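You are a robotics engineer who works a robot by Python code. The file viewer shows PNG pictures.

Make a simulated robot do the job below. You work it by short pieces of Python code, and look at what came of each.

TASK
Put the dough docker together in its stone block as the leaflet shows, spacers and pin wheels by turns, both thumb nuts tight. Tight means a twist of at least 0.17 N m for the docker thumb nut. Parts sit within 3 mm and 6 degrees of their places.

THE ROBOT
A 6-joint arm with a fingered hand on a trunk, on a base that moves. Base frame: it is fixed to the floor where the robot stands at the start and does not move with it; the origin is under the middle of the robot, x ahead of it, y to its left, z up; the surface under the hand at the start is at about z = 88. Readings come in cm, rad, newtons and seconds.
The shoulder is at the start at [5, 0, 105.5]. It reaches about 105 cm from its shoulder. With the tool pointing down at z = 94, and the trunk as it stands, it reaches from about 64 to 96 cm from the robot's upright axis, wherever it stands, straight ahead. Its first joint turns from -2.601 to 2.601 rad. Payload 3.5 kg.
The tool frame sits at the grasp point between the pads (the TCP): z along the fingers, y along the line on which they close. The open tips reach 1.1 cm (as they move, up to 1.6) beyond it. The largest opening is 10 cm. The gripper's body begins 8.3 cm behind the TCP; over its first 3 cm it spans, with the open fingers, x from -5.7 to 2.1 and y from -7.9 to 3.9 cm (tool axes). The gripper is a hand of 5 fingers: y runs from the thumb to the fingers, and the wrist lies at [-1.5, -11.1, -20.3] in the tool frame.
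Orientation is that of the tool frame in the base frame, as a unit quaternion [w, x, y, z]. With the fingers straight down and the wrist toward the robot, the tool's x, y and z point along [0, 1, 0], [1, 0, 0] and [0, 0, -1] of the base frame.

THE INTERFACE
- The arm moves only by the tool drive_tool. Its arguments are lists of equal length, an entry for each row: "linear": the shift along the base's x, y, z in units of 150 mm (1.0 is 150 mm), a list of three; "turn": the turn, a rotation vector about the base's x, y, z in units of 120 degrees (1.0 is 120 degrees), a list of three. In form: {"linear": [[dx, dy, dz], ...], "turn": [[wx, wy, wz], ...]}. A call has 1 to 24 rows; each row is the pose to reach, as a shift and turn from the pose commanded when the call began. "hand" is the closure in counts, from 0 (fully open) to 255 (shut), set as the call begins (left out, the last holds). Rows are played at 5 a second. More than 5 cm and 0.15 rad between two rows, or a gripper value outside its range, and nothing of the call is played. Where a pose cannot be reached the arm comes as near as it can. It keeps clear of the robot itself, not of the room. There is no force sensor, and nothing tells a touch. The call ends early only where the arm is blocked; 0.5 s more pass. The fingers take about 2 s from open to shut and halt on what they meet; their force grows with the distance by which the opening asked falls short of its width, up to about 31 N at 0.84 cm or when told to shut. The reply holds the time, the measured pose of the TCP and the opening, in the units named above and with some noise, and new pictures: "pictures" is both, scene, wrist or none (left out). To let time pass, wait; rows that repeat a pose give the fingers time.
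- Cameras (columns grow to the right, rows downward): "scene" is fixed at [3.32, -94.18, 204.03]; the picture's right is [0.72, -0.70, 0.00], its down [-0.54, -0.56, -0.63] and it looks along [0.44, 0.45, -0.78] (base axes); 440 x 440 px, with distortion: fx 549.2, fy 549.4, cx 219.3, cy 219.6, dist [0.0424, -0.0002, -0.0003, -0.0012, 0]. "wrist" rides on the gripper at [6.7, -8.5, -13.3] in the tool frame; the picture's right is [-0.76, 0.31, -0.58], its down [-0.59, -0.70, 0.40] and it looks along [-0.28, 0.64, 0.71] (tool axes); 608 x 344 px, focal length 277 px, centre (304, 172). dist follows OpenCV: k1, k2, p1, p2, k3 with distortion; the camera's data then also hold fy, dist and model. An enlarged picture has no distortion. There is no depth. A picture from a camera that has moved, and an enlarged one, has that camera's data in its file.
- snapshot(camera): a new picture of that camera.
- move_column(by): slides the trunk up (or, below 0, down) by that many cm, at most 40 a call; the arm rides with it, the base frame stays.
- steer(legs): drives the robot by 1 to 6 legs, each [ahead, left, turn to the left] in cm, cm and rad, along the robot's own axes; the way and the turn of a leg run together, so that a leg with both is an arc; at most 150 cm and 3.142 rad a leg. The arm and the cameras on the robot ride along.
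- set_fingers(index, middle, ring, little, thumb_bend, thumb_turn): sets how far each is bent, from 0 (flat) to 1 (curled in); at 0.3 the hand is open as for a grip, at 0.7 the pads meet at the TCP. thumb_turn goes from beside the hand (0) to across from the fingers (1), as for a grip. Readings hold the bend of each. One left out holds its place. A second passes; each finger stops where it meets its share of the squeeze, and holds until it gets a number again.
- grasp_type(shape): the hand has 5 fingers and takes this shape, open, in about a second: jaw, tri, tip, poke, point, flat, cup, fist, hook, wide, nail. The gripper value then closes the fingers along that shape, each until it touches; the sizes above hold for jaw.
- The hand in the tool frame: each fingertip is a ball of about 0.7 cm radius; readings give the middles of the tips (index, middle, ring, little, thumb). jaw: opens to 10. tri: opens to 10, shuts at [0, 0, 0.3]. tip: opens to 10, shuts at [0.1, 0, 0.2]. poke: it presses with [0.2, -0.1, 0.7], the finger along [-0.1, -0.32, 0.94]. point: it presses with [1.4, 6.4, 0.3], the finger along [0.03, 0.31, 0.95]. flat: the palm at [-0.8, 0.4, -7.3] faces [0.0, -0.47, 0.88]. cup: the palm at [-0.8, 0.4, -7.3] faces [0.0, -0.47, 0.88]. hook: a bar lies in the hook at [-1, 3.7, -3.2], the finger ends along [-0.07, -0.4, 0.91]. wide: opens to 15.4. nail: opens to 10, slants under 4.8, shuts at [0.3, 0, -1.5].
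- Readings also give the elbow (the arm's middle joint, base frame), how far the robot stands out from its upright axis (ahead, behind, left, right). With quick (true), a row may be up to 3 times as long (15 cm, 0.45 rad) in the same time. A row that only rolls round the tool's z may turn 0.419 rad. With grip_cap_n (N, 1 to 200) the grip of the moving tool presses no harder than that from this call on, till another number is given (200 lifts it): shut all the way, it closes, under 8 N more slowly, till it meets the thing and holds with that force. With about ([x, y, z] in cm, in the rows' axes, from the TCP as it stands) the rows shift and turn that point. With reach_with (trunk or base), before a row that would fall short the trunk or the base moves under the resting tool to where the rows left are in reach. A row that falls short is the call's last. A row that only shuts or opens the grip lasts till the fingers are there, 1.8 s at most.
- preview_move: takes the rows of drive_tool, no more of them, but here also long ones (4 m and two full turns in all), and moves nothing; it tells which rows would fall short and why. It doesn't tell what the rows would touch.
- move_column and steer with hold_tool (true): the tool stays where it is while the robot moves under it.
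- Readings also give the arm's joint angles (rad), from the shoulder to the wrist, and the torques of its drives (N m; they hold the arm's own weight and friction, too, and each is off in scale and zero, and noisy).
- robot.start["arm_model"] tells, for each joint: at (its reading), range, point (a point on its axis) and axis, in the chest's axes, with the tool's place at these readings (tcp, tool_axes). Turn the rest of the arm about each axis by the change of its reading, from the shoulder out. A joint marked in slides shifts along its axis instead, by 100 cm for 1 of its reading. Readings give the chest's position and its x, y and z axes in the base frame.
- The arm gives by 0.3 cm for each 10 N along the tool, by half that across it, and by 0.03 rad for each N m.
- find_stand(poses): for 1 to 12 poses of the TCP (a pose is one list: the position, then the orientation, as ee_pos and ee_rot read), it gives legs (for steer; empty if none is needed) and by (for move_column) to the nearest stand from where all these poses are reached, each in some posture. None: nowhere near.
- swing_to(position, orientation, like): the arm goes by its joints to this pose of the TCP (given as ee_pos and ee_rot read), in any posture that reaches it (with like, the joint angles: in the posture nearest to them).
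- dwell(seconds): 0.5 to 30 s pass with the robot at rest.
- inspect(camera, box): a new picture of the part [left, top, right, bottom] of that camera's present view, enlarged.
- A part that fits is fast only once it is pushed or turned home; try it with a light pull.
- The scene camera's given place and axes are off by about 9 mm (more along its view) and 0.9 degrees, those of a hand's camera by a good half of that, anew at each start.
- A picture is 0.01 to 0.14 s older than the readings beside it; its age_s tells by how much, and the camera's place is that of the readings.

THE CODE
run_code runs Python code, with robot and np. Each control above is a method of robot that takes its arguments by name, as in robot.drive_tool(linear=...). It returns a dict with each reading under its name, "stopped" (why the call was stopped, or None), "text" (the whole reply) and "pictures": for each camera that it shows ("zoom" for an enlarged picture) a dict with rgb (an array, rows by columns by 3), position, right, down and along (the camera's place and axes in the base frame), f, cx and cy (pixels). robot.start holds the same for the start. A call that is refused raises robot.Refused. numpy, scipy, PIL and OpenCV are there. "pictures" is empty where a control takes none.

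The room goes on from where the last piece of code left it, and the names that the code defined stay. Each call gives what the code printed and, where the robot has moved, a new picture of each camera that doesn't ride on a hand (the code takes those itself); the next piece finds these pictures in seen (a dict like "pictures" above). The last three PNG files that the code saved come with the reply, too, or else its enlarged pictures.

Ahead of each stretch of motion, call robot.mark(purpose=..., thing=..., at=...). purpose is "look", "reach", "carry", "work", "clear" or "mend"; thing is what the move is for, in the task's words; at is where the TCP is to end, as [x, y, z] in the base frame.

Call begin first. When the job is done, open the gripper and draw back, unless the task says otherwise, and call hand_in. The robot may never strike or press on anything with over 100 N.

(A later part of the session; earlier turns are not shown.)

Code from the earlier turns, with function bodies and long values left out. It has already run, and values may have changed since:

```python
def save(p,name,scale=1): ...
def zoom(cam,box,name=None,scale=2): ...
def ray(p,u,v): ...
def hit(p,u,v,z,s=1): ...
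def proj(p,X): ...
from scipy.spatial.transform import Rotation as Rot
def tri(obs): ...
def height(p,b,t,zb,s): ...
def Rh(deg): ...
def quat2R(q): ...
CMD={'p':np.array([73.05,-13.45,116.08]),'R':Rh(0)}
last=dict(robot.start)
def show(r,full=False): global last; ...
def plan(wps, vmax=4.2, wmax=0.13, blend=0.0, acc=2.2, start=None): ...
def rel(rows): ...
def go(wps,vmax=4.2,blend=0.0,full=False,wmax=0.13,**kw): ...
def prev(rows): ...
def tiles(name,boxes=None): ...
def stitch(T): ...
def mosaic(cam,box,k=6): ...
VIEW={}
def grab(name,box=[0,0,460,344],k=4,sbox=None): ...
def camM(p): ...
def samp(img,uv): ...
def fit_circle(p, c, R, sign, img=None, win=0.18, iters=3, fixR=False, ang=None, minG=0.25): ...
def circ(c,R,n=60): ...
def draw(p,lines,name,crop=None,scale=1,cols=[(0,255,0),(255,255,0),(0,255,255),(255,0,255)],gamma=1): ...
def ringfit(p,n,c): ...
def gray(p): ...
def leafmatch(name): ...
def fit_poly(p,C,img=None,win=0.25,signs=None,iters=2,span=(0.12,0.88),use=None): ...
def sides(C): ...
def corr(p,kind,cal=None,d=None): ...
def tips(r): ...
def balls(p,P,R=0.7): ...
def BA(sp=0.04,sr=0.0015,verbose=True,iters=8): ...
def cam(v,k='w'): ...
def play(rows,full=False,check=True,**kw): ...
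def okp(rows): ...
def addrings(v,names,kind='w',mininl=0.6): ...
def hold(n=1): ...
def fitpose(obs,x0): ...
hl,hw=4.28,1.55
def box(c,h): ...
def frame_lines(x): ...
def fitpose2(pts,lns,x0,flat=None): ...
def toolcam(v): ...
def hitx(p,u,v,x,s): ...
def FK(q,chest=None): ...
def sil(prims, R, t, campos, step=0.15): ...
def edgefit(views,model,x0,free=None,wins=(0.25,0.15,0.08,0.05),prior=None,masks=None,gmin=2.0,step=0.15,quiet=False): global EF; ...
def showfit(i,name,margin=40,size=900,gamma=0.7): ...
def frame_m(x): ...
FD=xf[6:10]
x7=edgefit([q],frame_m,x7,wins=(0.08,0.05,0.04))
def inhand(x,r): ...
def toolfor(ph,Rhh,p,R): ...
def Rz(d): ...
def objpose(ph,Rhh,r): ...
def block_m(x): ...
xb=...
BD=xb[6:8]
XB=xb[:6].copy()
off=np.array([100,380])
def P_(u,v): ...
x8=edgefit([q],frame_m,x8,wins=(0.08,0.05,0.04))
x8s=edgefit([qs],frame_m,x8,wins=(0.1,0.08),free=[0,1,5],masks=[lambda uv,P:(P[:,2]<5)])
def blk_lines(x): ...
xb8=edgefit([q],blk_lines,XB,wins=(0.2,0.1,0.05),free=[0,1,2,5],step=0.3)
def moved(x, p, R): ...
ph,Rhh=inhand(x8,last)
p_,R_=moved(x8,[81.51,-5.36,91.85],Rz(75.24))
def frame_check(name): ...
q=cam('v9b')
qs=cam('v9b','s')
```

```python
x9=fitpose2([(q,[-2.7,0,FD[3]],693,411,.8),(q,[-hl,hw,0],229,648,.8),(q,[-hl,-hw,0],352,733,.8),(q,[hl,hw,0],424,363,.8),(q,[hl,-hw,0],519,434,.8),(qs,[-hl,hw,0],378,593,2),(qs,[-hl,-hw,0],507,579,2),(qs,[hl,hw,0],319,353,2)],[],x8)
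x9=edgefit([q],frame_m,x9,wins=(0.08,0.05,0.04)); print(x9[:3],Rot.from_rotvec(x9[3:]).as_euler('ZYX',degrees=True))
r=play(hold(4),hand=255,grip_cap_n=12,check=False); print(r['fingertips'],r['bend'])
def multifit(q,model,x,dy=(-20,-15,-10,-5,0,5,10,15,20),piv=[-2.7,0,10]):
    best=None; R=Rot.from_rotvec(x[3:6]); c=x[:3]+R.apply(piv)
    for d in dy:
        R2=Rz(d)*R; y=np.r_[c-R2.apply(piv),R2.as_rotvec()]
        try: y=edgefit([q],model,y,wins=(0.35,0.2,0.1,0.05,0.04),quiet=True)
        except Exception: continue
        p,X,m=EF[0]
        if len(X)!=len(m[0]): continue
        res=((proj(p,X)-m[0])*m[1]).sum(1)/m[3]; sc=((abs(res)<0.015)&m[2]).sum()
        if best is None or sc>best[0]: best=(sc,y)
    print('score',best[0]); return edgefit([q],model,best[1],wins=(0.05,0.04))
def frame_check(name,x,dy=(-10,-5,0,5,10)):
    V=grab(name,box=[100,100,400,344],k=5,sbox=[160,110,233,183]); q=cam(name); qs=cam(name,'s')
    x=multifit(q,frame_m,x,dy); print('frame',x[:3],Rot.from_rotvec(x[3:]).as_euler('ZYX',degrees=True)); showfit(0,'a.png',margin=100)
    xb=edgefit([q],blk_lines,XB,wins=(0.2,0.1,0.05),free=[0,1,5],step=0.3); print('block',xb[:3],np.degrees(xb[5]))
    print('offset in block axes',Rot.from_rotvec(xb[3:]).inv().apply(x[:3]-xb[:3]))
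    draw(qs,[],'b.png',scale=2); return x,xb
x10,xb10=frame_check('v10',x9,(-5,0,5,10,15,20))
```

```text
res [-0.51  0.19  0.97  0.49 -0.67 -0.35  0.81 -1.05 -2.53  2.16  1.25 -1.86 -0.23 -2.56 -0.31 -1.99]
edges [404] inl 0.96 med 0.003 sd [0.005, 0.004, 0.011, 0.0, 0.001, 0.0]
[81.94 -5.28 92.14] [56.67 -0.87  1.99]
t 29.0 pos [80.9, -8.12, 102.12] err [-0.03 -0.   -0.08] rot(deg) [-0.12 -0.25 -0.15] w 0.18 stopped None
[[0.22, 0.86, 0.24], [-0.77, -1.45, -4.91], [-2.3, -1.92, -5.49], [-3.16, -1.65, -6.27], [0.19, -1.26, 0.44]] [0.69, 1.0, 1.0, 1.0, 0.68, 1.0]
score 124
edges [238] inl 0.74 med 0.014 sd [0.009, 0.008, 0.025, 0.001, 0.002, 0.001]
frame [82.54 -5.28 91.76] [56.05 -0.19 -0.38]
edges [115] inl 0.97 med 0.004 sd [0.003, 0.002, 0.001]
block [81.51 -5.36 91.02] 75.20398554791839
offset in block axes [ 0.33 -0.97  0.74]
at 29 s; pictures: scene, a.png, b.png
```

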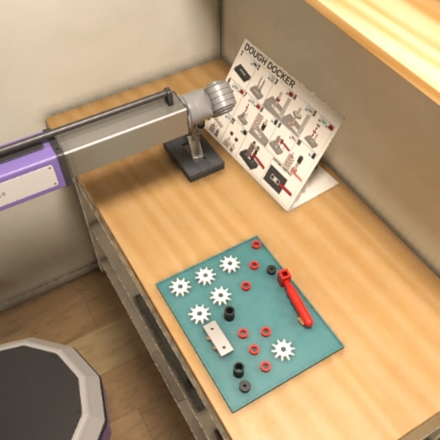

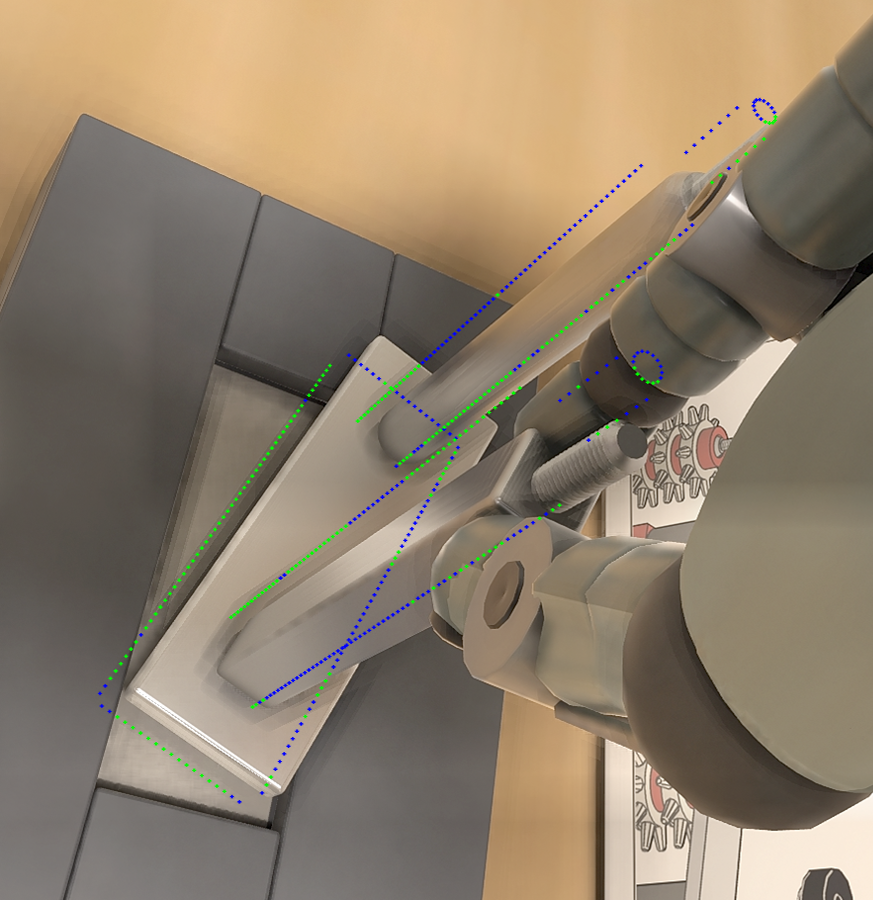

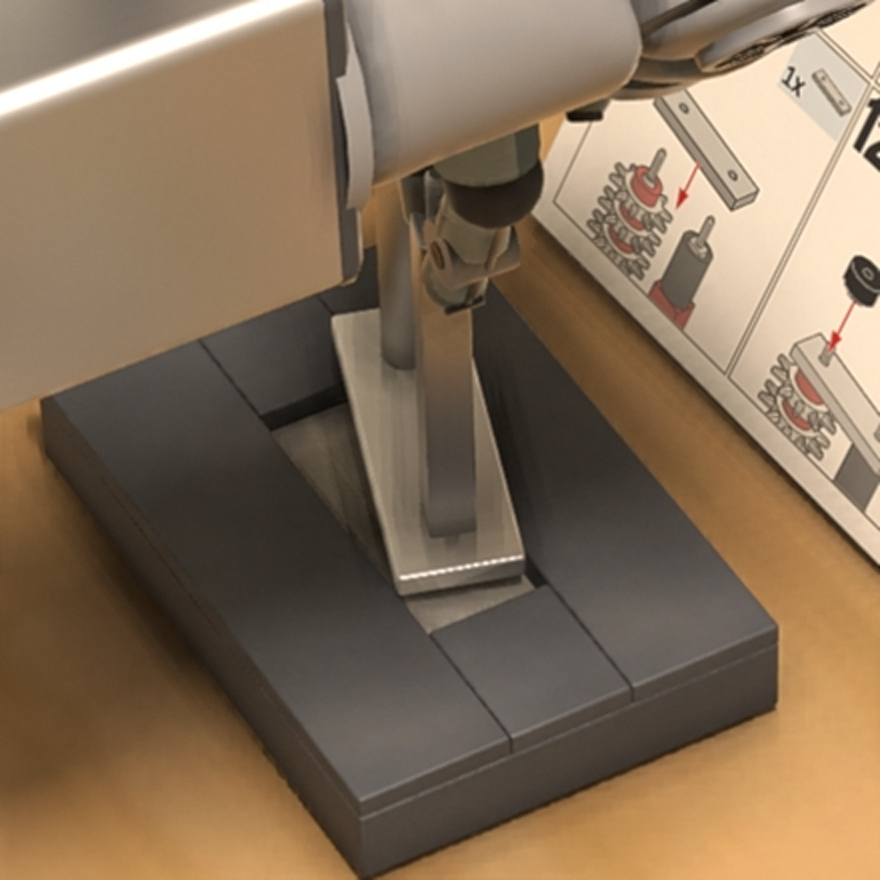

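```python
q=cam('v10'); qs=cam('v10','s')
draw(q,balls(q,tips(last)[[0,4]]),'a.png',scale=0.8,gamma=0.7,crop=[250,0,1500,1220])
```

```text
at 29 s; pictures: a.png
```

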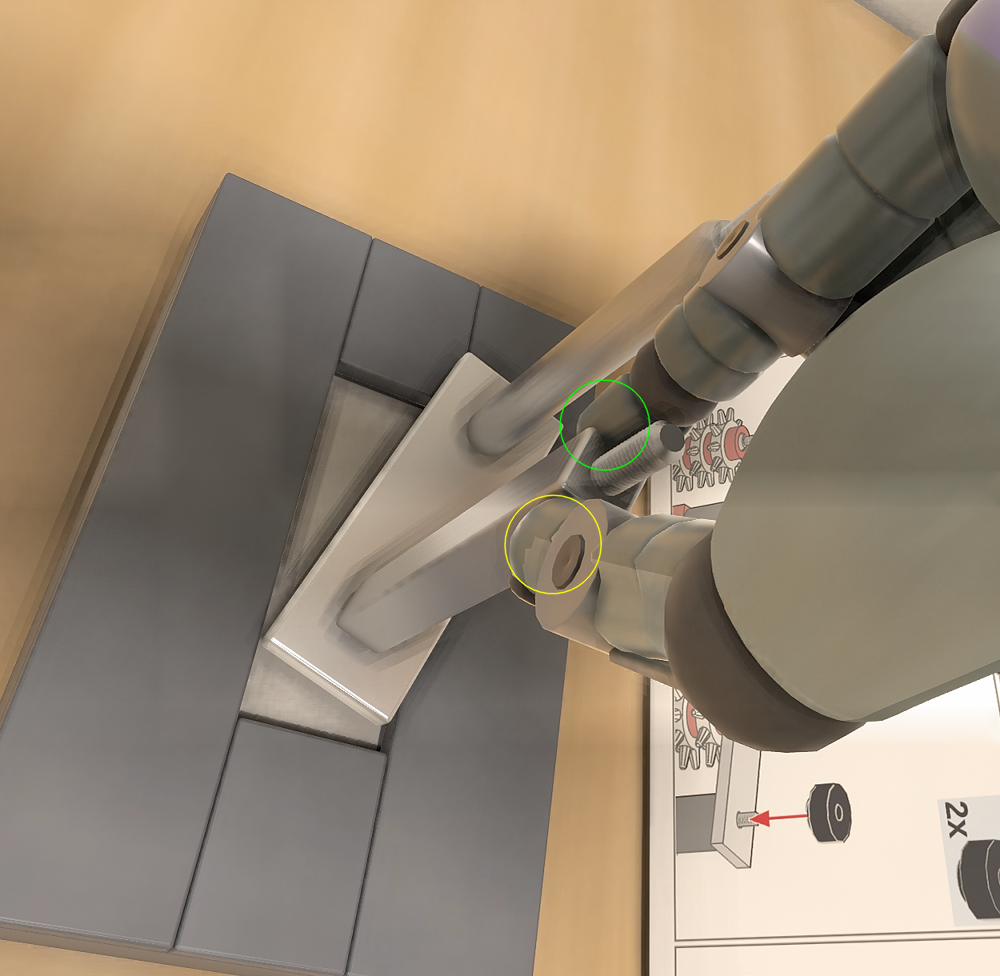

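```python
off=np.array([250,0])
def P_(u,v,s=.8): return tuple((np.array([u,v])+.5)/s-.5+off)+(1,)
x10=fitpose2([(q,[-2.7,0,FD[3]],*P_(672,438)),(q,[-hl,hw,0],*P_(268,637)),(q,[-hl,-hw,0],*P_(391,719)),(q,[hl,hw,0],*P_(469,352)),(qs,[-hl,hw,0],398,577,2),(qs,[-hl,-hw,0],525,558,2),(qs,[hl,hw,0],331,315,2)],[],x9)
x10=edgefit([q],frame_m,x10,wins=(0.08,0.05,0.04)); print(x10[:3],Rot.from_rotvec(x10[3:]).as_euler('ZYX',degrees=True)); showfit(0,'a.png')
def corners(x,xb):
    R=Rot.from_rotvec(x[3:]); Rb=Rot.from_rotvec(xb[3:]).inv()
    for m in([-4.3,1.6,-.6],[-4.3,-1.6,-.6],[4.3,1.6,-.6],[4.3,-1.6,-.6]): print(m,Rb.apply(x[:3]+R.apply(m)-xb[:3]))
corners(x10,xb10)
for xx,v in((x7,'v7'),(x8,'v8'),(x9,'v9'),(x10,'v10')):
    a,b=inhand(xx,VIEW[v]['r']); print(v,a+b.apply([-2.7,0,10]),(Rh(0)*b).as_euler('ZYX',degrees=True),VIEW[v]['r']['fingertips'][0],VIEW[v]['r']['fingertips'][4])
```

```text
res [ 0.1  -0.4   1.01  0.19 -3.52 -0.07 -1.84 -3.77  4.31  0.07  3.62 -0.16  7.34 -1.1 ]
edges [386] inl 0.97 med 0.002 sd [0.005, 0.004, 0.012, 0.0, 0.001, 0.0]
[82.92 -5.26 92.26] [56.1  -6.54 -1.11]
[-4.3, 1.6, -0.6] [-3.    1.54  0.12]
[-4.3, -1.6, -0.6] [-4.06 -1.48  0.19]
[4.3, 1.6, -0.6] [ 5.07 -1.26  1.1 ]
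[4.3, -1.6, -0.6] [ 4.02 -4.28  1.17]
v7 [ 0.12 -0.    0.22] [ 7.32  1.82 -1.69] [0.23, 1.07, 0.29] [-0.1, -0.88, 0.24]
v8 [0.18 0.04 0.31] [13.17  4.28 -2.45] [0.23, 1.07, 0.29] [-0.19, -0.92, 0.25]
v9 [0.33 0.11 0.1 ] [-5.33  2.38 -1.58] [0.11, 1.1, 0.24] [0.17, -0.91, 0.19]
v10 [ 0.13 -0.33  0.22] [-5.56 -3.06 -4.68] [0.22, 0.86, 0.24] [0.19, -1.26, 0.44]
at 29 s; pictures: a.png
```

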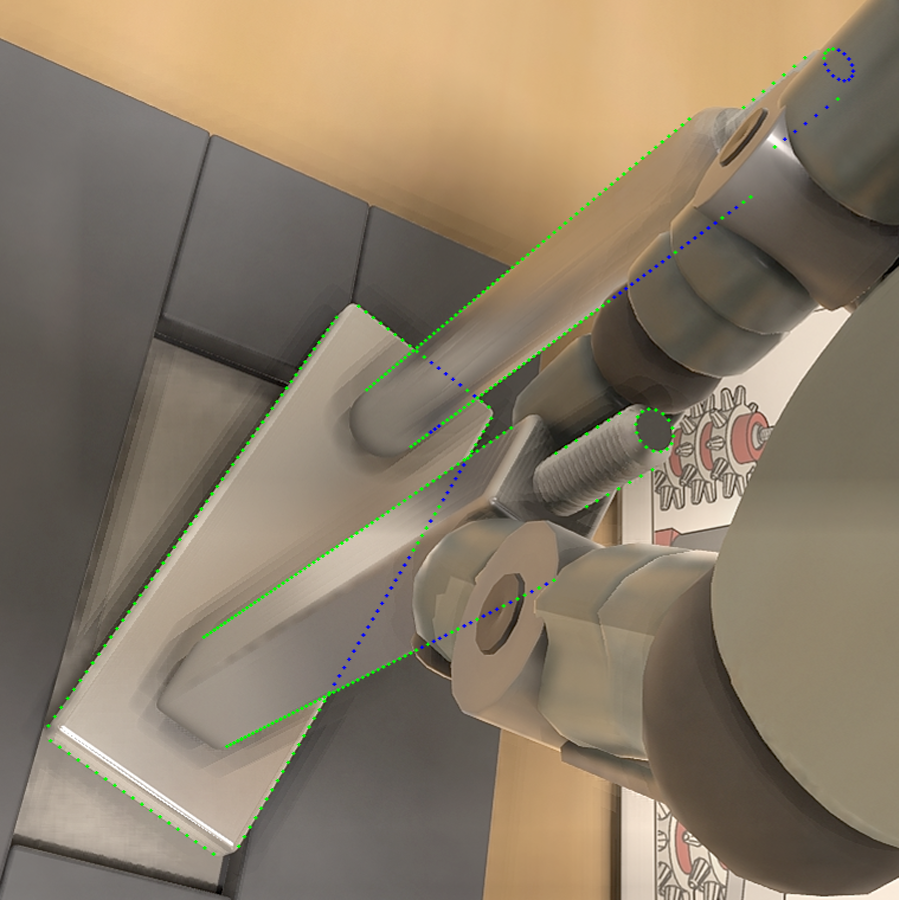

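```python
ph,Rhh=inhand(x10,last)
Rg=Rz(75.22)*Rot.from_euler('y',-2,degrees=True)
p_,R_=moved(x10,[81.51,-5.36,92.0],Rg); print(p_-CMD['p'],(R_*Rh(0).inv()).as_euler('ZYX',degrees=True))
mid=((CMD['p']+p_)/2+[0,0,0.25],Rot.from_rotvec((R_*CMD['R'].inv()).as_rotvec()/2)*CMD['R'])
rows=plan([mid,(p_,R_)],vmax=0.3,wmax=0.04); print(len(rows)); print(okp(rows))
```

```text
[ 0.03  0.11 -0.01] [81.14  0.6   5.04]
9
(False, "would fall short: row 3, 4, 5, 6, 7, 8, 9 (row 3: the arm would meet the robot's body; short by 0.1 cm and 0.052 rad; no clear posture reaches the last pose from here; it does with the base 31.8 cm ahead and -31.8 to the left and the trunk moved by -15.0; it does with the tool turned by [-0.035, -0.262, 0.0] rad about the base axes; with reach_with the robot looks for a place from which the rows are in reach)\nfingertips at the last pose, as now bent (base frame): [[80.9, -7.2, 102.0], [82.0, -9.6, 107.0], [83.4, -10.3, 107.5], [84.4, -10.2, 108.2], [80.5, -9.3, 101.8]]")
at 29 s; pictures: scene
```

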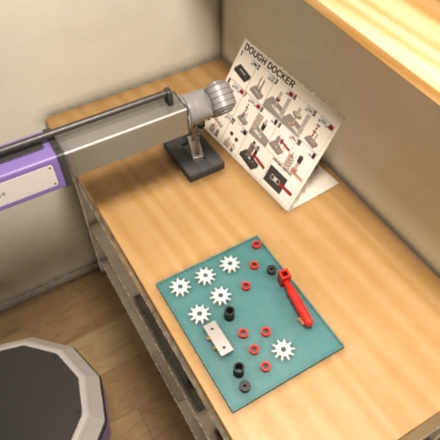

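```python
for pitch in (-2,-6):
  for roll in (0,-2,-4,-6,-8):
    Rg=Rz(75.22)*Rot.from_euler('y',pitch,degrees=True)*Rot.from_euler('x',roll,degrees=True)
    p_,R_=moved(x10,[81.51,-5.36,92.2],Rg)
    o,t=okp(plan([(p_,R_)],vmax=0.5,wmax=0.06)); print(pitch,roll,p_,(R_*Rh(0).inv()).as_euler('ZYX',degrees=True),o,t[:90] if not o else '')
```

```text
-2 0 [ 80.96  -8.   102.39] [81.14  0.6   5.04] False would fall short: row 2, 3, 4, 5, 6 (row 2: the arm would meet the robot's body; short by 
-2 -2 [ 80.62  -7.91 102.39] [81.05  0.81  3.05] False would fall short: row 3, 4, 5, 6 (row 3: the arm would meet the robot's body; short by 0.1
-2 -4 [ 80.27  -7.82 102.37] [80.95  1.01  1.06] False would fall short: row 3, 4, 5, 6 (row 3: the arm would meet the robot's body; short by 0.1
-2 -6 [ 79.93  -7.73 102.34] [80.84  1.21 -0.93] True 
-2 -8 [ 79.59  -7.64 102.3 ] [80.72  1.4  -2.92] True 
-6 0 [ 80.78  -8.68 102.17] [81.15 -3.37  4.63] False would fall short: row 2, 3, 4, 5, 6 (row 2: the arm would meet the robot's body; short by 
-6 -2 [ 80.44  -8.59 102.17] [81.05 -3.17  2.64] False would fall short: row 3, 4, 5, 6 (row 3: the arm would meet the robot's body; short by 0.1
-6 -4 [ 80.09  -8.5  102.16] [80.95 -2.97  0.66] False would fall short: row 4, 5, 6 (row 4: the arm would meet the robot's body; short by 0.3 cm
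-6 -6 [ 79.75  -8.4  102.13] [80.84 -2.77 -1.32] True 
-6 -8 [ 79.41  -8.31 102.09] [80.73 -2.58 -3.3 ] True
at 29 s; pictures: scene
```

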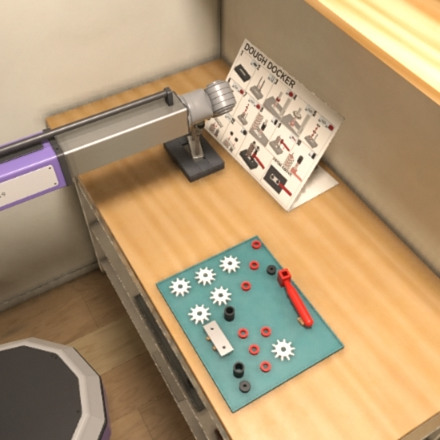

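```python
Rg=Rz(75.22)*Rot.from_euler('y',-3,degrees=True)*Rot.from_euler('x',-6.3,degrees=True)
p_,R_=moved(x10,[81.51,-5.36,92.3],Rg)
mid=((CMD['p']+p_)/2+[0,0,0.1],Rot.from_rotvec((R_*CMD['R'].inv()).as_rotvec()/2)*CMD['R'])
r=play(plan([mid,(p_,R_)],vmax=0.3,wmax=0.04)); print(r['fingertips'],r['bend'])
def frame_look(name):
    V=grab(name,box=[150,100,400,344],k=5,sbox=[160,110,233,183]); q=cam(name); qs=cam(name,'s'); x=objpose(ph,Rhh,last)
    draw(q,frame_lines(x),'a.png',scale=0.8,gamma=0.7,cols=[(0,255,0)]); draw(qs,[],'b.png',scale=2); return q,qs,x
q,qs,x11=frame_look('v11')
```

```text
t 31.2 pos [80.02, -7.76, 102.35] err [ 0.19  0.13 -0.04] rot(deg) [-0.25 -0.28  0.  ] w 0.31 stopped None
[[0.18, 0.9, 0.2], [-0.77, -1.45, -4.91], [-2.3, -1.92, -5.49], [-3.16, -1.65, -6.27], [0.18, -1.17, 0.28]] [0.68, 1.0, 1.0, 1.0, 0.68, 1.0]
at 31 s; pictures: scene, a.png, b.png
```

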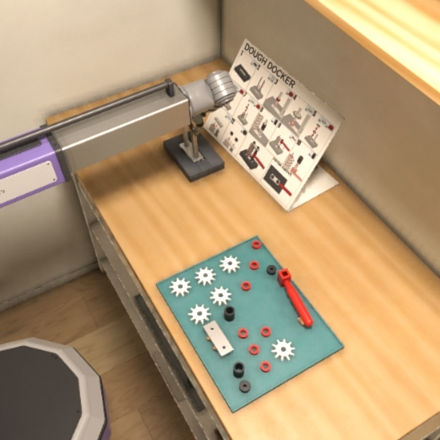

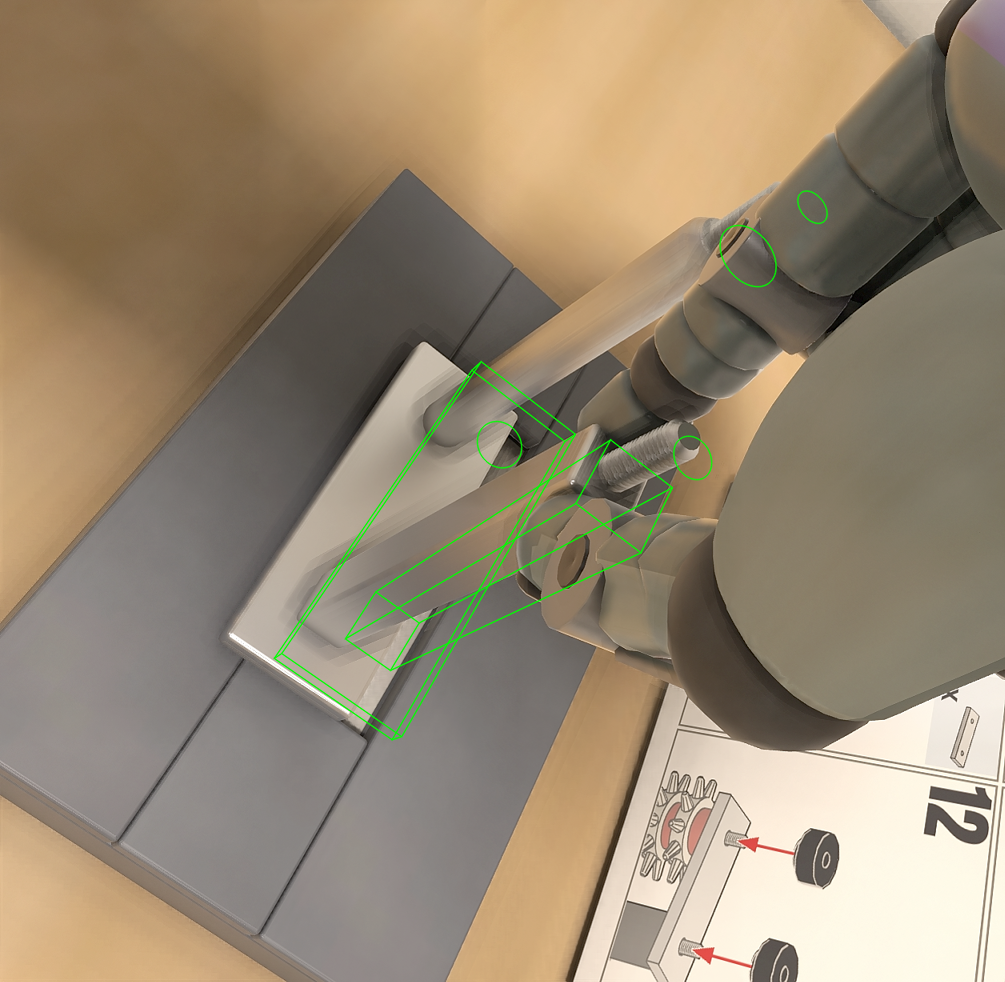

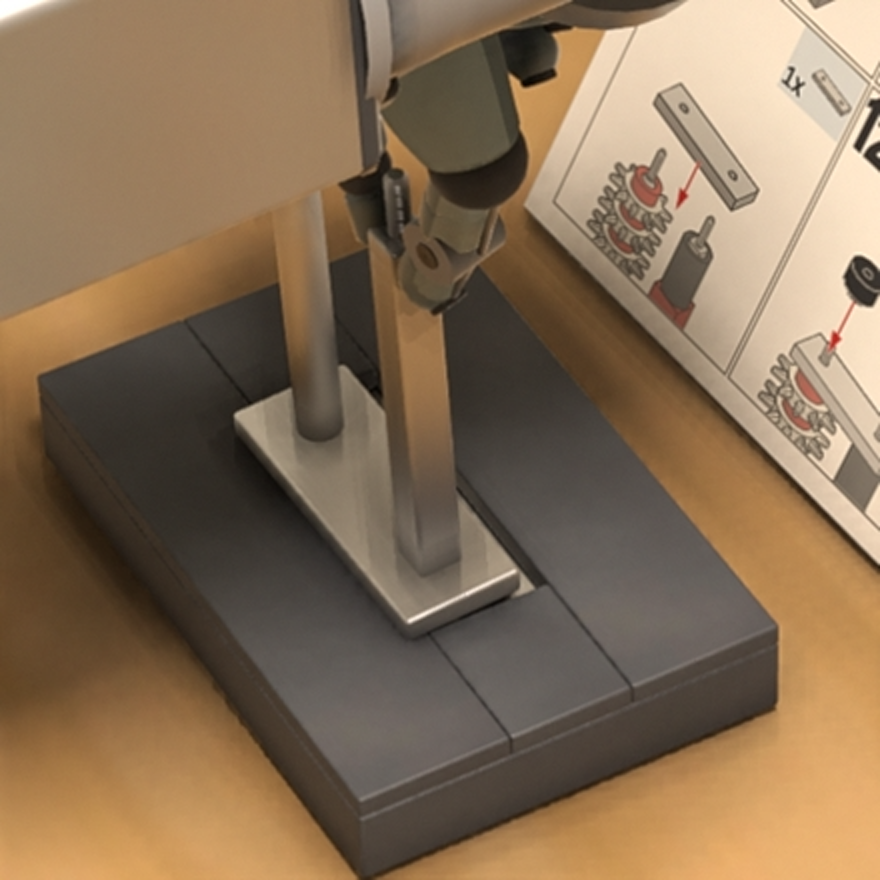

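```python
def frame_fit(q,qs,x0,wp,sp):
    M=dict(S=[-2.7,0,FD[3]],nl=[-hl,hw,0],nr=[-hl,-hw,0],fl=[hl,hw,0],fr=[hl,-hw,0])
    x=fitpose2([(q,M[k],*u,.8) for k,u in wp.items()]+[(qs,M[k],*u,2) for k,u in sp.items()],[],x0)
    return frame_fin(q,x)
def frame_fin(q,x,wins=(0.08,0.05,0.04)):
    x=edgefit([q],frame_m,x,wins=wins); print('frame',x[:3],Rot.from_rotvec(x[3:]).as_euler('ZYX',degrees=True)); showfit(0,'a.png')
    xb=edgefit([q],blk_lines,XB,wins=(0.25,0.1,0.05),free=[0,1,2,5],step=0.3); print('block',xb[:3],np.degrees(xb[5])); corners(x,xb)
    a,b=inhand(x,last); print('in hand',a+b.apply([-2.7,0,10]),(Rh(0)*b).as_euler('ZYX',degrees=True))
    return x,xb
x11,xb11=frame_fit(q,qs,x11,dict(S=(689,433),nl=(228,633),nr=(351,719),fl=(423,341),fr=(516,413)),dict(nl=(408,623),nr=(519,573),fl=(235,414),fr=(345,365)))
```

```text
res [-0.02  0.05  0.86  3.91 -0.72 -1.66  1.51  1.53  1.49  3.26 -3.81 -0.69 -4.25 -1.31 -5.51  0.44 -6.45  0.64]
edges [371] inl 0.96 med 0.003 sd [0.006, 0.006, 0.013, 0.0, 0.001, 0.0]
frame [80.43 -5.22 91.97] [77.09 -0.01 -1.54]
edges [103] inl 0.79 med 0.015 sd [0.005, 0.006, 0.01, 0.001]
block [81.28 -5.58 91.6 ] 74.86585226802754
[-4.3, 1.6, -0.6] [-4.23  2.33 -0.27]
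[-4.3, -1.6, -0.6] [-4.11 -0.86 -0.18]
[4.3, 1.6, -0.6] [ 4.36  2.67 -0.26]
[4.3, -1.6, -0.6] [ 4.49 -0.53 -0.18]
in hand [ 0.45 -0.11  0.37] [-3.74 -0.34  0.13]
at 31 s; pictures: a.png
```

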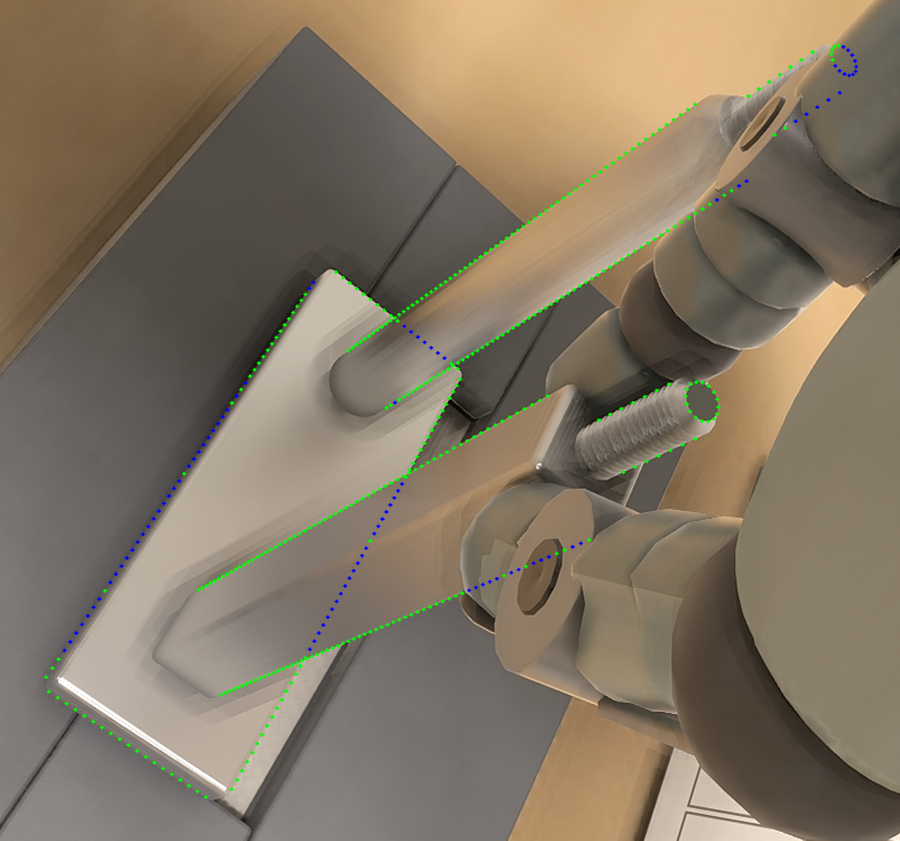

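```python
def blk_lines(x):
    L,W=BD; r=0.03
    return [('line',[-L+.3,W-r,-r],[L-.3,W-r,-r]),('line',[L-r,W-.3,-r],[L-r,-1,-r]),('line',[-L+.3,-W+r,-r],[-1,-W+r,-r]),('line',[-L+r,W-.3,-r],[-L+r,-W+.3,-r]),
            ('line',[-8.3,1.66,-.06],[-4.9,1.66,-.06]),('line',[-8.3,-1.67,-.06],[-4.6,-1.67,-.06]),('line',[5.8,1.66,-.06],[8.3,1.66,-.06])]
xb11=edgefit([q],blk_lines,XB,wins=(0.2,0.1,0.05),free=[0,1,2,5],step=0.15,prior=lambda y:[(y[2]-91.02)/0.01]); print('block',xb11[:3],np.degrees(xb11[5])); showfit(0,'a.png'); corners(x11,xb11)
xs=edgefit([qs],frame_m,x11,wins=(0.15,0.08),free=[0,1,5],masks=[lambda uv,P:(P[:,2]<7)]); print(xs[:3],Rot.from_rotvec(xs[3:]).as_euler('ZYX',degrees=True)); corners(xs,XB)
```

```text
edges [256] inl 0.74 med 0.012 sd [0.003, 0.004, 0.007, 0.0]
block [81.26 -5.58 91.59] 75.02202231888394
[-4.3, 1.6, -0.6] [-4.23  2.32 -0.26]
[-4.3, -1.6, -0.6] [-4.11 -0.87 -0.18]
[4.3, 1.6, -0.6] [ 4.37  2.63 -0.26]
[4.3, -1.6, -0.6] [ 4.48 -0.56 -0.18]
edges [270] inl 0.66 med 0.018 sd [0.006, 0.008, 0.001]
[80.61 -5.34 91.97] [76.6  -0.01 -1.54]
[-4.3, 1.6, -0.6] [-4.49  2.32  0.31]
[-4.3, -1.6, -0.6] [-4.41 -0.87  0.4 ]
[4.3, 1.6, -0.6] [4.11 2.53 0.31]
[4.3, -1.6, -0.6] [ 4.19 -0.67  0.4 ]
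at 31 s; pictures: a.png
```

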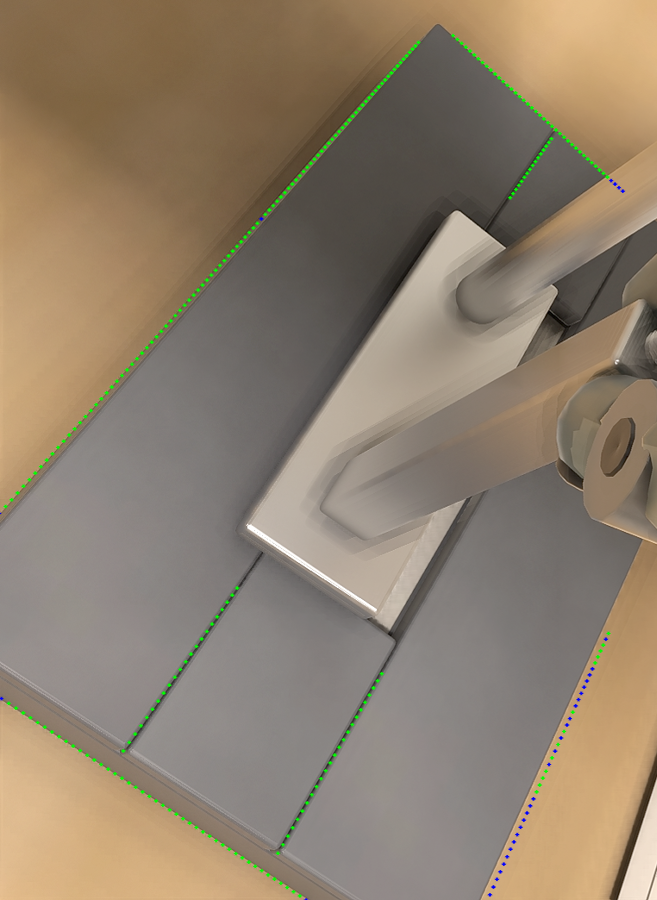

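```python
def blk_lines(x):
    L,W=BD; r=0.03
    return [('line',[-L+.3,W-r,-r],[L-.3,W-r,-r]),('line',[L-r,W-.3,-r],[L-r,-1,-r]),('line',[-L+.3,-W+r,-r],[-1,-W+r,-r]),('line',[-L+r,W-.3,-2.65],[-L+r,-W+.3,-2.65]),
            ('line',[-8.3,1.66,-.06],[-4.9,1.66,-.06]),('line',[-8.3,-1.67,-.06],[-4.6,-1.67,-.06]),('line',[5.8,1.66,-.06],[8.3,1.66,-.06])]
def frame_fin(q,qs,x,wins=(0.08,0.05,0.04)):
    x=edgefit([q],frame_m,x,wins=wins); print('frame',x[:3],Rot.from_rotvec(x[3:]).as_euler('ZYX',degrees=True)); showfit(0,'a.png',margin=70)
    xb=edgefit([q],blk_lines,XB,wins=(0.2,0.1,0.05),free=[0,1,2,5],step=0.15); print('block',xb[:3],np.degrees(xb[5])); corners(x,xb)
    a,b=inhand(x,last); print('in hand',a+b.apply([-2.7,0,10]),(Rh(0)*b).as_euler('ZYX',degrees=True))
    return x,xb
x11,xb11=frame_fin(q,qs,x11); showfit(0,'b.png')
xs=edgefit([qs],frame_m,x11,wins=(0.2,0.15,0.08),free=[0,1,5],masks=[lambda uv,P:(P[:,2]<7)]); showfit(0,'c.png',size=700)
```

```text
edges [369] inl 0.96 med 0.003 sd [0.006, 0.006, 0.013, 0.0, 0.001, 0.0]
frame [80.43 -5.22 91.97] [77.09 -0.01 -1.54]
edges [256] inl 0.72 med 0.012 sd [0.003, 0.003, 0.007, 0.0]
block [81.37 -5.38 91.33] 74.98196587599791
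[-4.3, 1.6, -0.6] [-4.45  2.37  0.  ]
[-4.3, -1.6, -0.6] [-4.33 -0.82  0.09]
[4.3, 1.6, -0.6] [4.15 2.69 0.  ]
[4.3, -1.6, -0.6] [ 4.27 -0.51  0.09]
in hand [ 0.45 -0.11  0.37] [-3.74 -0.34  0.13]
edges [286] inl 0.59 med 0.024 sd [0.008, 0.01, 0.001]
at 31 s; pictures: a.png, b.png, c.png
```

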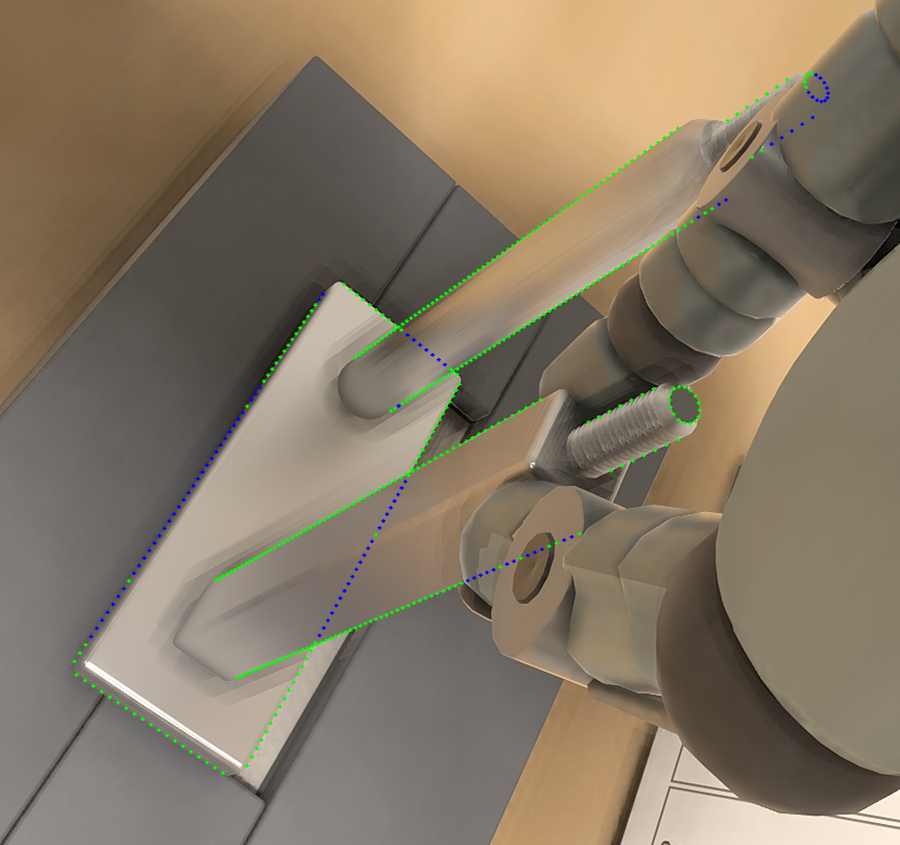

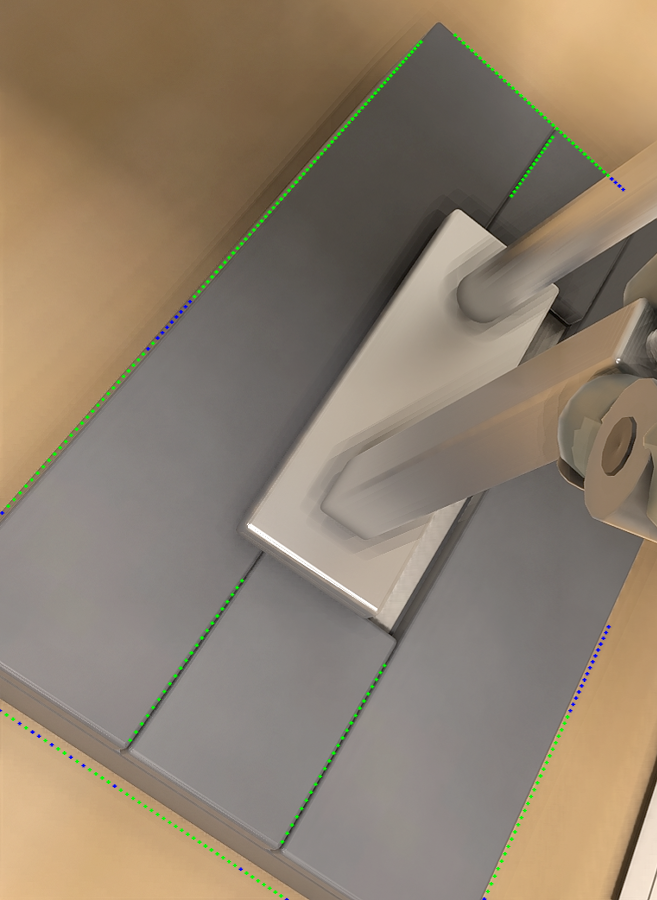

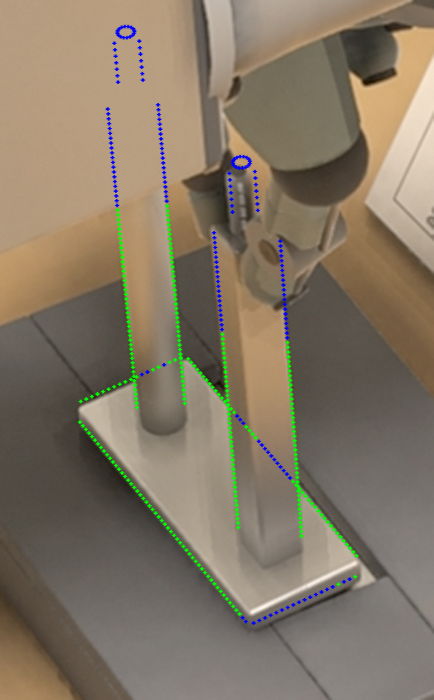

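```python
def blk_lines(x):
    L,W=BD; r=0.03
    return [('line',[L-r,W-.3,-r],[L-r,-1,-r]),('line',[-L+.3,-W+r,-r],[-1,-W+r,-r]),
            ('line',[-8.3,1.66,-.06],[-4.9,1.66,-.06]),('line',[-8.3,-1.67,-.06],[-4.6,-1.67,-.06]),('line',[5.8,1.66,-.06],[8.3,1.66,-.06])]
def blkfit(q):
    xb=edgefit([q],blk_lines,XB,wins=(0.25,0.12,0.06),free=[0,1,5],step=0.15); print('block',xb[:3],np.degrees(xb[5])); return xb
xb11=blkfit(q); corners(x11,xb11)
for u in [(405,169),(514,268),(120,842),(260,934),(367,738)]:
    X=hit(q,*u,xb11[2]-0.04,.8); print(Rot.from_rotvec(xb11[3:]).inv().apply(X-xb11[:3]))
xs=edgefit([qs],frame_m,x11,wins=(0.2,0.15,0.08),free=[0,1,2,5],masks=[lambda uv,P:(P[:,2]<7)]); print(xs[:3],np.degrees(xs[5])); corners(xs,XB)
xbs=edgefit([qs],block_m,XB,wins=(0.15,0.08),free=[0,1,5],step=0.3); print(xbs[:3],np.degrees(xbs[5]))
```

```text
edges [144] inl 1.0 med 0.005 sd [0.003, 0.004, 0.0]
block [81.52 -5.14 91.02] 75.20169208252612
[-4.3, 1.6, -0.6] [-4.71  2.47  0.31]
[-4.3, -1.6, -0.6] [-4.61 -0.73  0.4 ]
[4.3, 1.6, -0.6] [3.88 2.76 0.31]
[4.3, -1.6, -0.6] [ 3.99 -0.44  0.4 ]
[ 8.42  5.85 -0.04]
[ 8.43  1.7  -0.04]
[-8.51  1.62 -0.04]
[-8.49 -1.71 -0.04]
[-4.38 -1.6  -0.04]
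edges [304] inl 0.54 med 0.026 sd [0.09, 0.102, 0.135, 0.001]
[83.06 -2.53 88.67] 77.49044504562023
[-4.3, 1.6, -0.6] [-1.17  0.6  -2.99]
[-4.3, -1.6, -0.6] [-1.04 -2.59 -2.91]
[4.3, 1.6, -0.6] [ 7.42  0.95 -2.99]
[4.3, -1.6, -0.6] [ 7.55 -2.25 -2.91]
edges [187] inl 0.58 med 0.018 sd [0.003, 0.004, 0.001]
[81.45 -5.41 91.02] 75.23654243769313
at 31 s; pictures: none, as the robot has not moved
```

```python
ph,Rhh=inhand(x11,last)
Rg=Rz(75.2-77.09)*Rot.from_rotvec(x11[3:])
p_,R_=moved(x11,[xb11[0],xb11[1],x11[2]-0.1],Rg); print(p_-CMD['p'])
r=play(plan([(p_,R_)],vmax=0.2,wmax=0.02)); print(r['fingertips'],r['bend'])
def frame_fin(q,x,wins=(0.15,0.08,0.05,0.04)):
    xb=blkfit(q)
    x=edgefit([q],frame_m,x,wins=wins); print('frame',x[:3],Rot.from_rotvec(x[3:]).as_euler('ZYX',degrees=True)); showfit(0,'a.png',margin=70); corners(x,xb)
    a,b=inhand(x,last); print('in hand',a+b.apply([-2.7,0,10]),(Rh(0)*b).as_euler('ZYX',degrees=True))
    return x,xb
q,qs,x12=frame_look('v12'); x12,xb12=frame_fin(q,x12)
```

```text
[ 1.01  0.1  -0.1 ]
t 32.8 pos [80.85, -7.71, 102.28] err [ 0.01  0.07 -0.01] rot(deg) [-0.31  0.06 -0.19] w 0.31 stopped None
[[0.18, 0.9, 0.2], [-0.77, -1.45, -4.91], [-2.3, -1.92, -5.49], [-3.16, -1.65, -6.27], [0.02, -1.26, 0.26]] [0.68, 1.0, 1.0, 1.0, 0.68, 1.0]
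edges [149] inl 1.0 med 0.005 sd [0.003, 0.004, 0.0]
block [81.64 -5.25 91.02] 75.12538481027133
edges [302] inl 0.84 med 0.007 sd [0.009, 0.011, 0.023, 0.001, 0.001, 0.001]
frame [81.43 -5.11 91.73] [76.66  0.07 -2.43]
[-4.3, 1.6, -0.6] [-4.26  1.69  0.05]
[-4.3, -1.6, -0.6] [-4.17 -1.51  0.18]
[4.3, 1.6, -0.6] [4.34 1.92 0.03]
[4.3, -1.6, -0.6] [ 4.42 -1.28  0.17]
in hand [ 0.47 -0.    0.55] [-2.09 -0.44 -1.09]
at 33 s; pictures: scene, b.png, a.png
```

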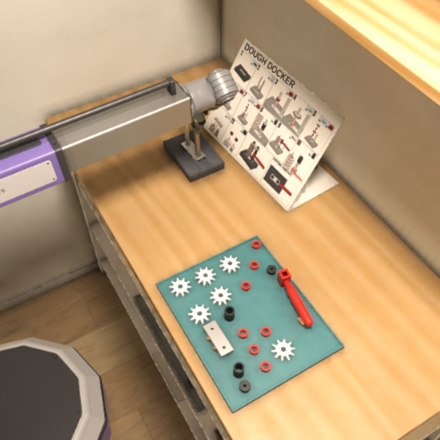

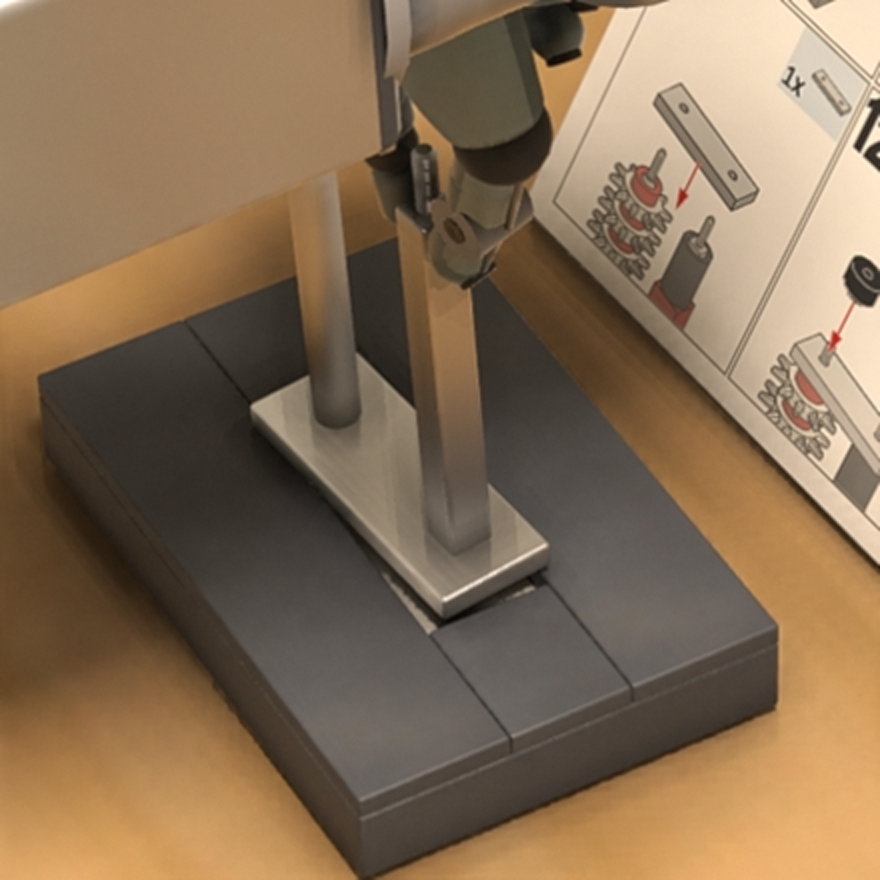

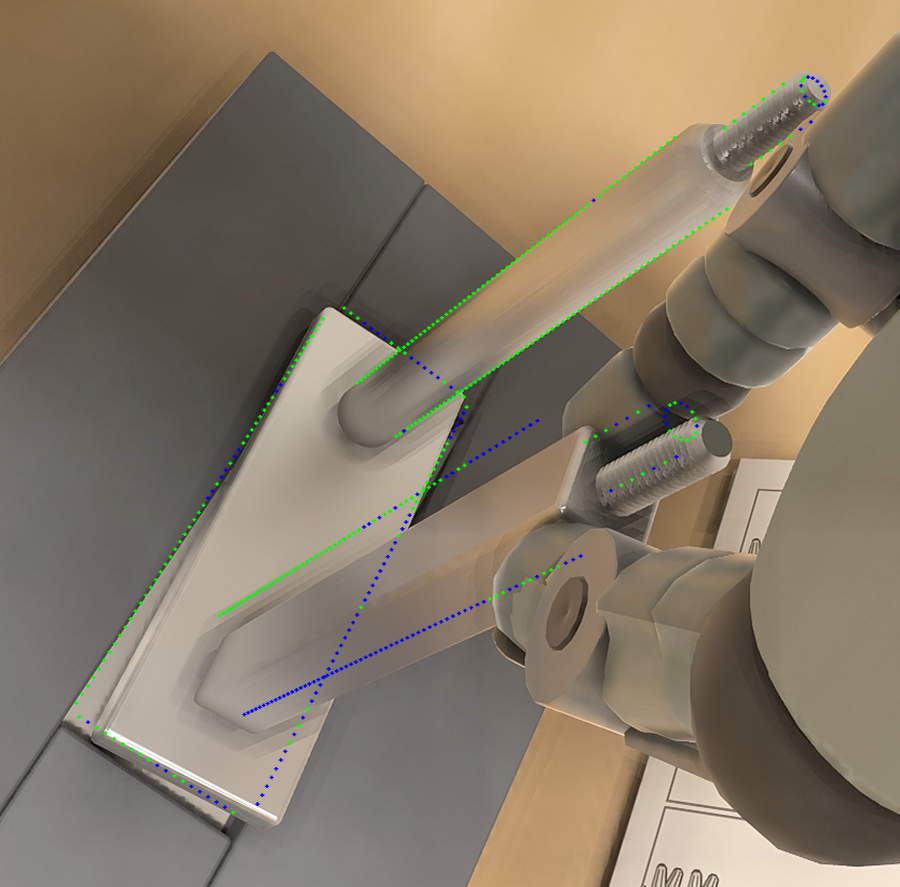

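```python
def score():
    p,X,m=EF[0]
    if len(X)!=len(m[0]): return 0
    res=((proj(p,X)-m[0])*m[1]).sum(1)/m[3]; return int(((abs(res)<0.012)&m[2]).sum())
def multifit(q,x,dy=(-8,-4,0,4,8),dxs=(-.3,0,.3)):
    best=None; R=Rot.from_rotvec(x[3:6]); c=x[:3]+R.apply([-2.7,0,10])
    for d in dy:
      for dx in dxs:
        R2=Rz(d)*R; y=np.r_[c+R.apply([0,dx,0])-R2.apply([-2.7,0,10]),R2.as_rotvec()]
        try: y=edgefit([q],frame_m,y,wins=(0.25,0.12,0.06,0.04),quiet=True)
        except Exception: continue
        sc=score()
        if best is None or sc>best[0]: best=(sc,y)
        if sc>370: return y
    print('score',best[0]); return best[1]
x12=multifit(q,objpose(ph,Rhh,last),dy=(4,6,8,2)); x12,xb12=frame_fin(q,x12,wins=(0.05,0.04))
```

```text
edges [149] inl 1.0 med 0.005 sd [0.003, 0.004, 0.0]
block [81.64 -5.25 91.02] 75.12538481027133
edges [414] inl 0.97 med 0.004 sd [0.004, 0.004, 0.01, 0.0, 0.001, 0.0]
frame [81.5  -5.31 91.95] [80.55  0.65 -2.24]
[-4.3, 1.6, -0.6] [-4.53  1.28  0.31]
[-4.3, -1.6, -0.6] [-4.23 -1.9   0.44]
[4.3, 1.6, -0.6] [4.03 2.09 0.21]
[4.3, -1.6, -0.6] [ 4.33 -1.09  0.34]
in hand [ 0.15 -0.11  0.31] [ 1.81  0.05 -0.94]
at 33 s; pictures: a.png
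```

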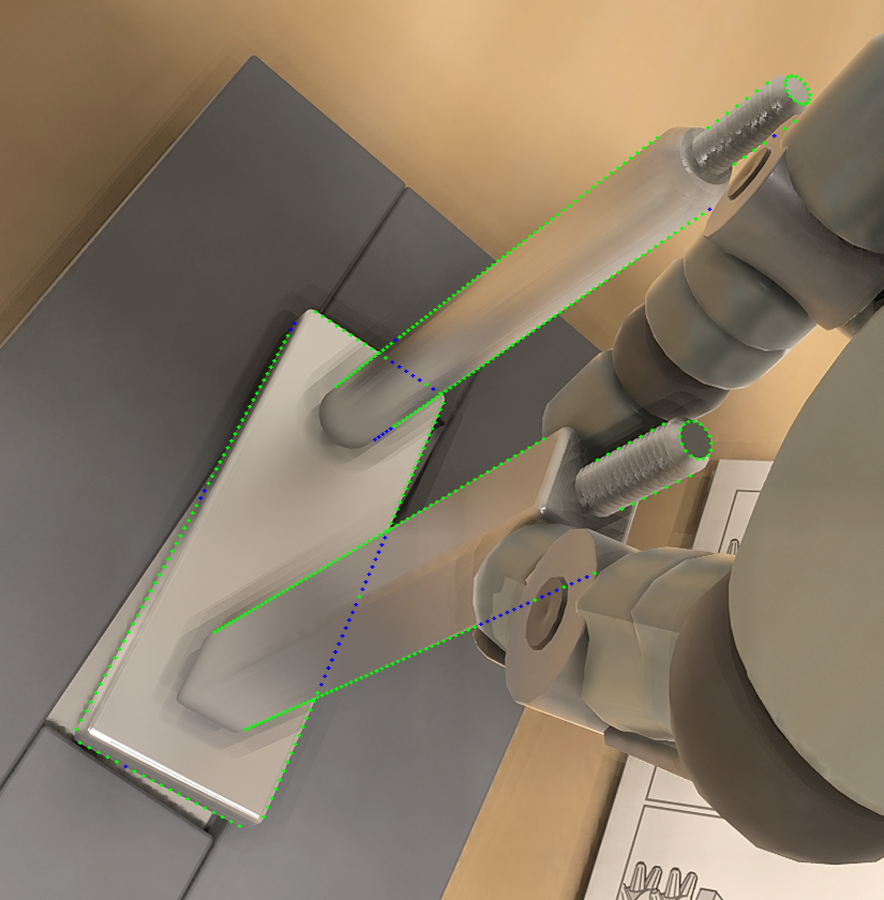

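```python
def frame_cmd(x,xb,h,pitch=0.0,dxy=(0,0)):
    R=Rot.from_rotvec(x[3:]); e=R.as_euler('ZYX',degrees=True); Rb=Rot.from_rotvec(xb[3:])
    Rg=Rot.from_euler('ZYX',[np.degrees(xb[5]),pitch,e[2]],degrees=True)
    low=min(Rg.apply(m)[2] for m in([-4.3,1.6,0],[-4.3,-1.6,0],[4.3,1.6,0],[4.3,-1.6,0]))
    pb=xb[:3]+Rb.apply([dxy[0],dxy[1],h-low])
    return moved(x,pb+Rg.apply([0,0,.6]),Rg)
ph,Rhh=inhand(x12,last)
p_,R_=frame_cmd(x12,xb12,0.12,pitch=-0.5); print(p_-CMD['p'])
r=play(plan([(p_,R_)],vmax=0.2,wmax=0.03)); print(r['fingertips'],r['bend'])
q,qs,x13=frame_look('v13'); x13=multifit(q,x13,dy=(0,-3,3,-6,6),dxs=(0,.25,-.25)); x13,xb13=frame_fin(q,x13,wins=(0.05,0.04))
```

```text
[-0.16 -0.07 -0.16]
t 34.1 pos [80.66, -7.98, 102.26] err [-0.02 -0.13  0.13] rot(deg) [-0.3  -0.27  0.29] w 0.31 stopped None
[[0.18, 0.9, 0.2], [-0.77, -1.45, -4.91], [-2.3, -1.92, -5.49], [-3.16, -1.65, -6.27], [0.02, -1.26, 0.26]] [0.68, 1.0, 1.0, 1.0, 0.68, 1.0]
score 236
edges [152] inl 0.97 med 0.004 sd [0.003, 0.004, 0.0]
block [81.67 -5.24 91.02] 75.38702995561582
edges [407] inl 0.93 med 0.01 sd [0.005, 0.005, 0.012, 0.0, 0.001, 0.001]
frame [81.61 -5.15 91.76] [77.53 -0.86 -1.77]
[-4.3, 1.6, -0.6] [-4.27  1.5   0.03]
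[-4.3, -1.6, -0.6] [-4.15 -1.69  0.13]
[4.3, 1.6, -0.6] [4.32 1.82 0.16]
[4.3, -1.6, -0.6] [ 4.44 -1.37  0.26]
in hand [0.02 0.11 0.55] [ 3.72 -0.27 -0.09]
at 34 s; pictures: scene, b.png, a.png
```

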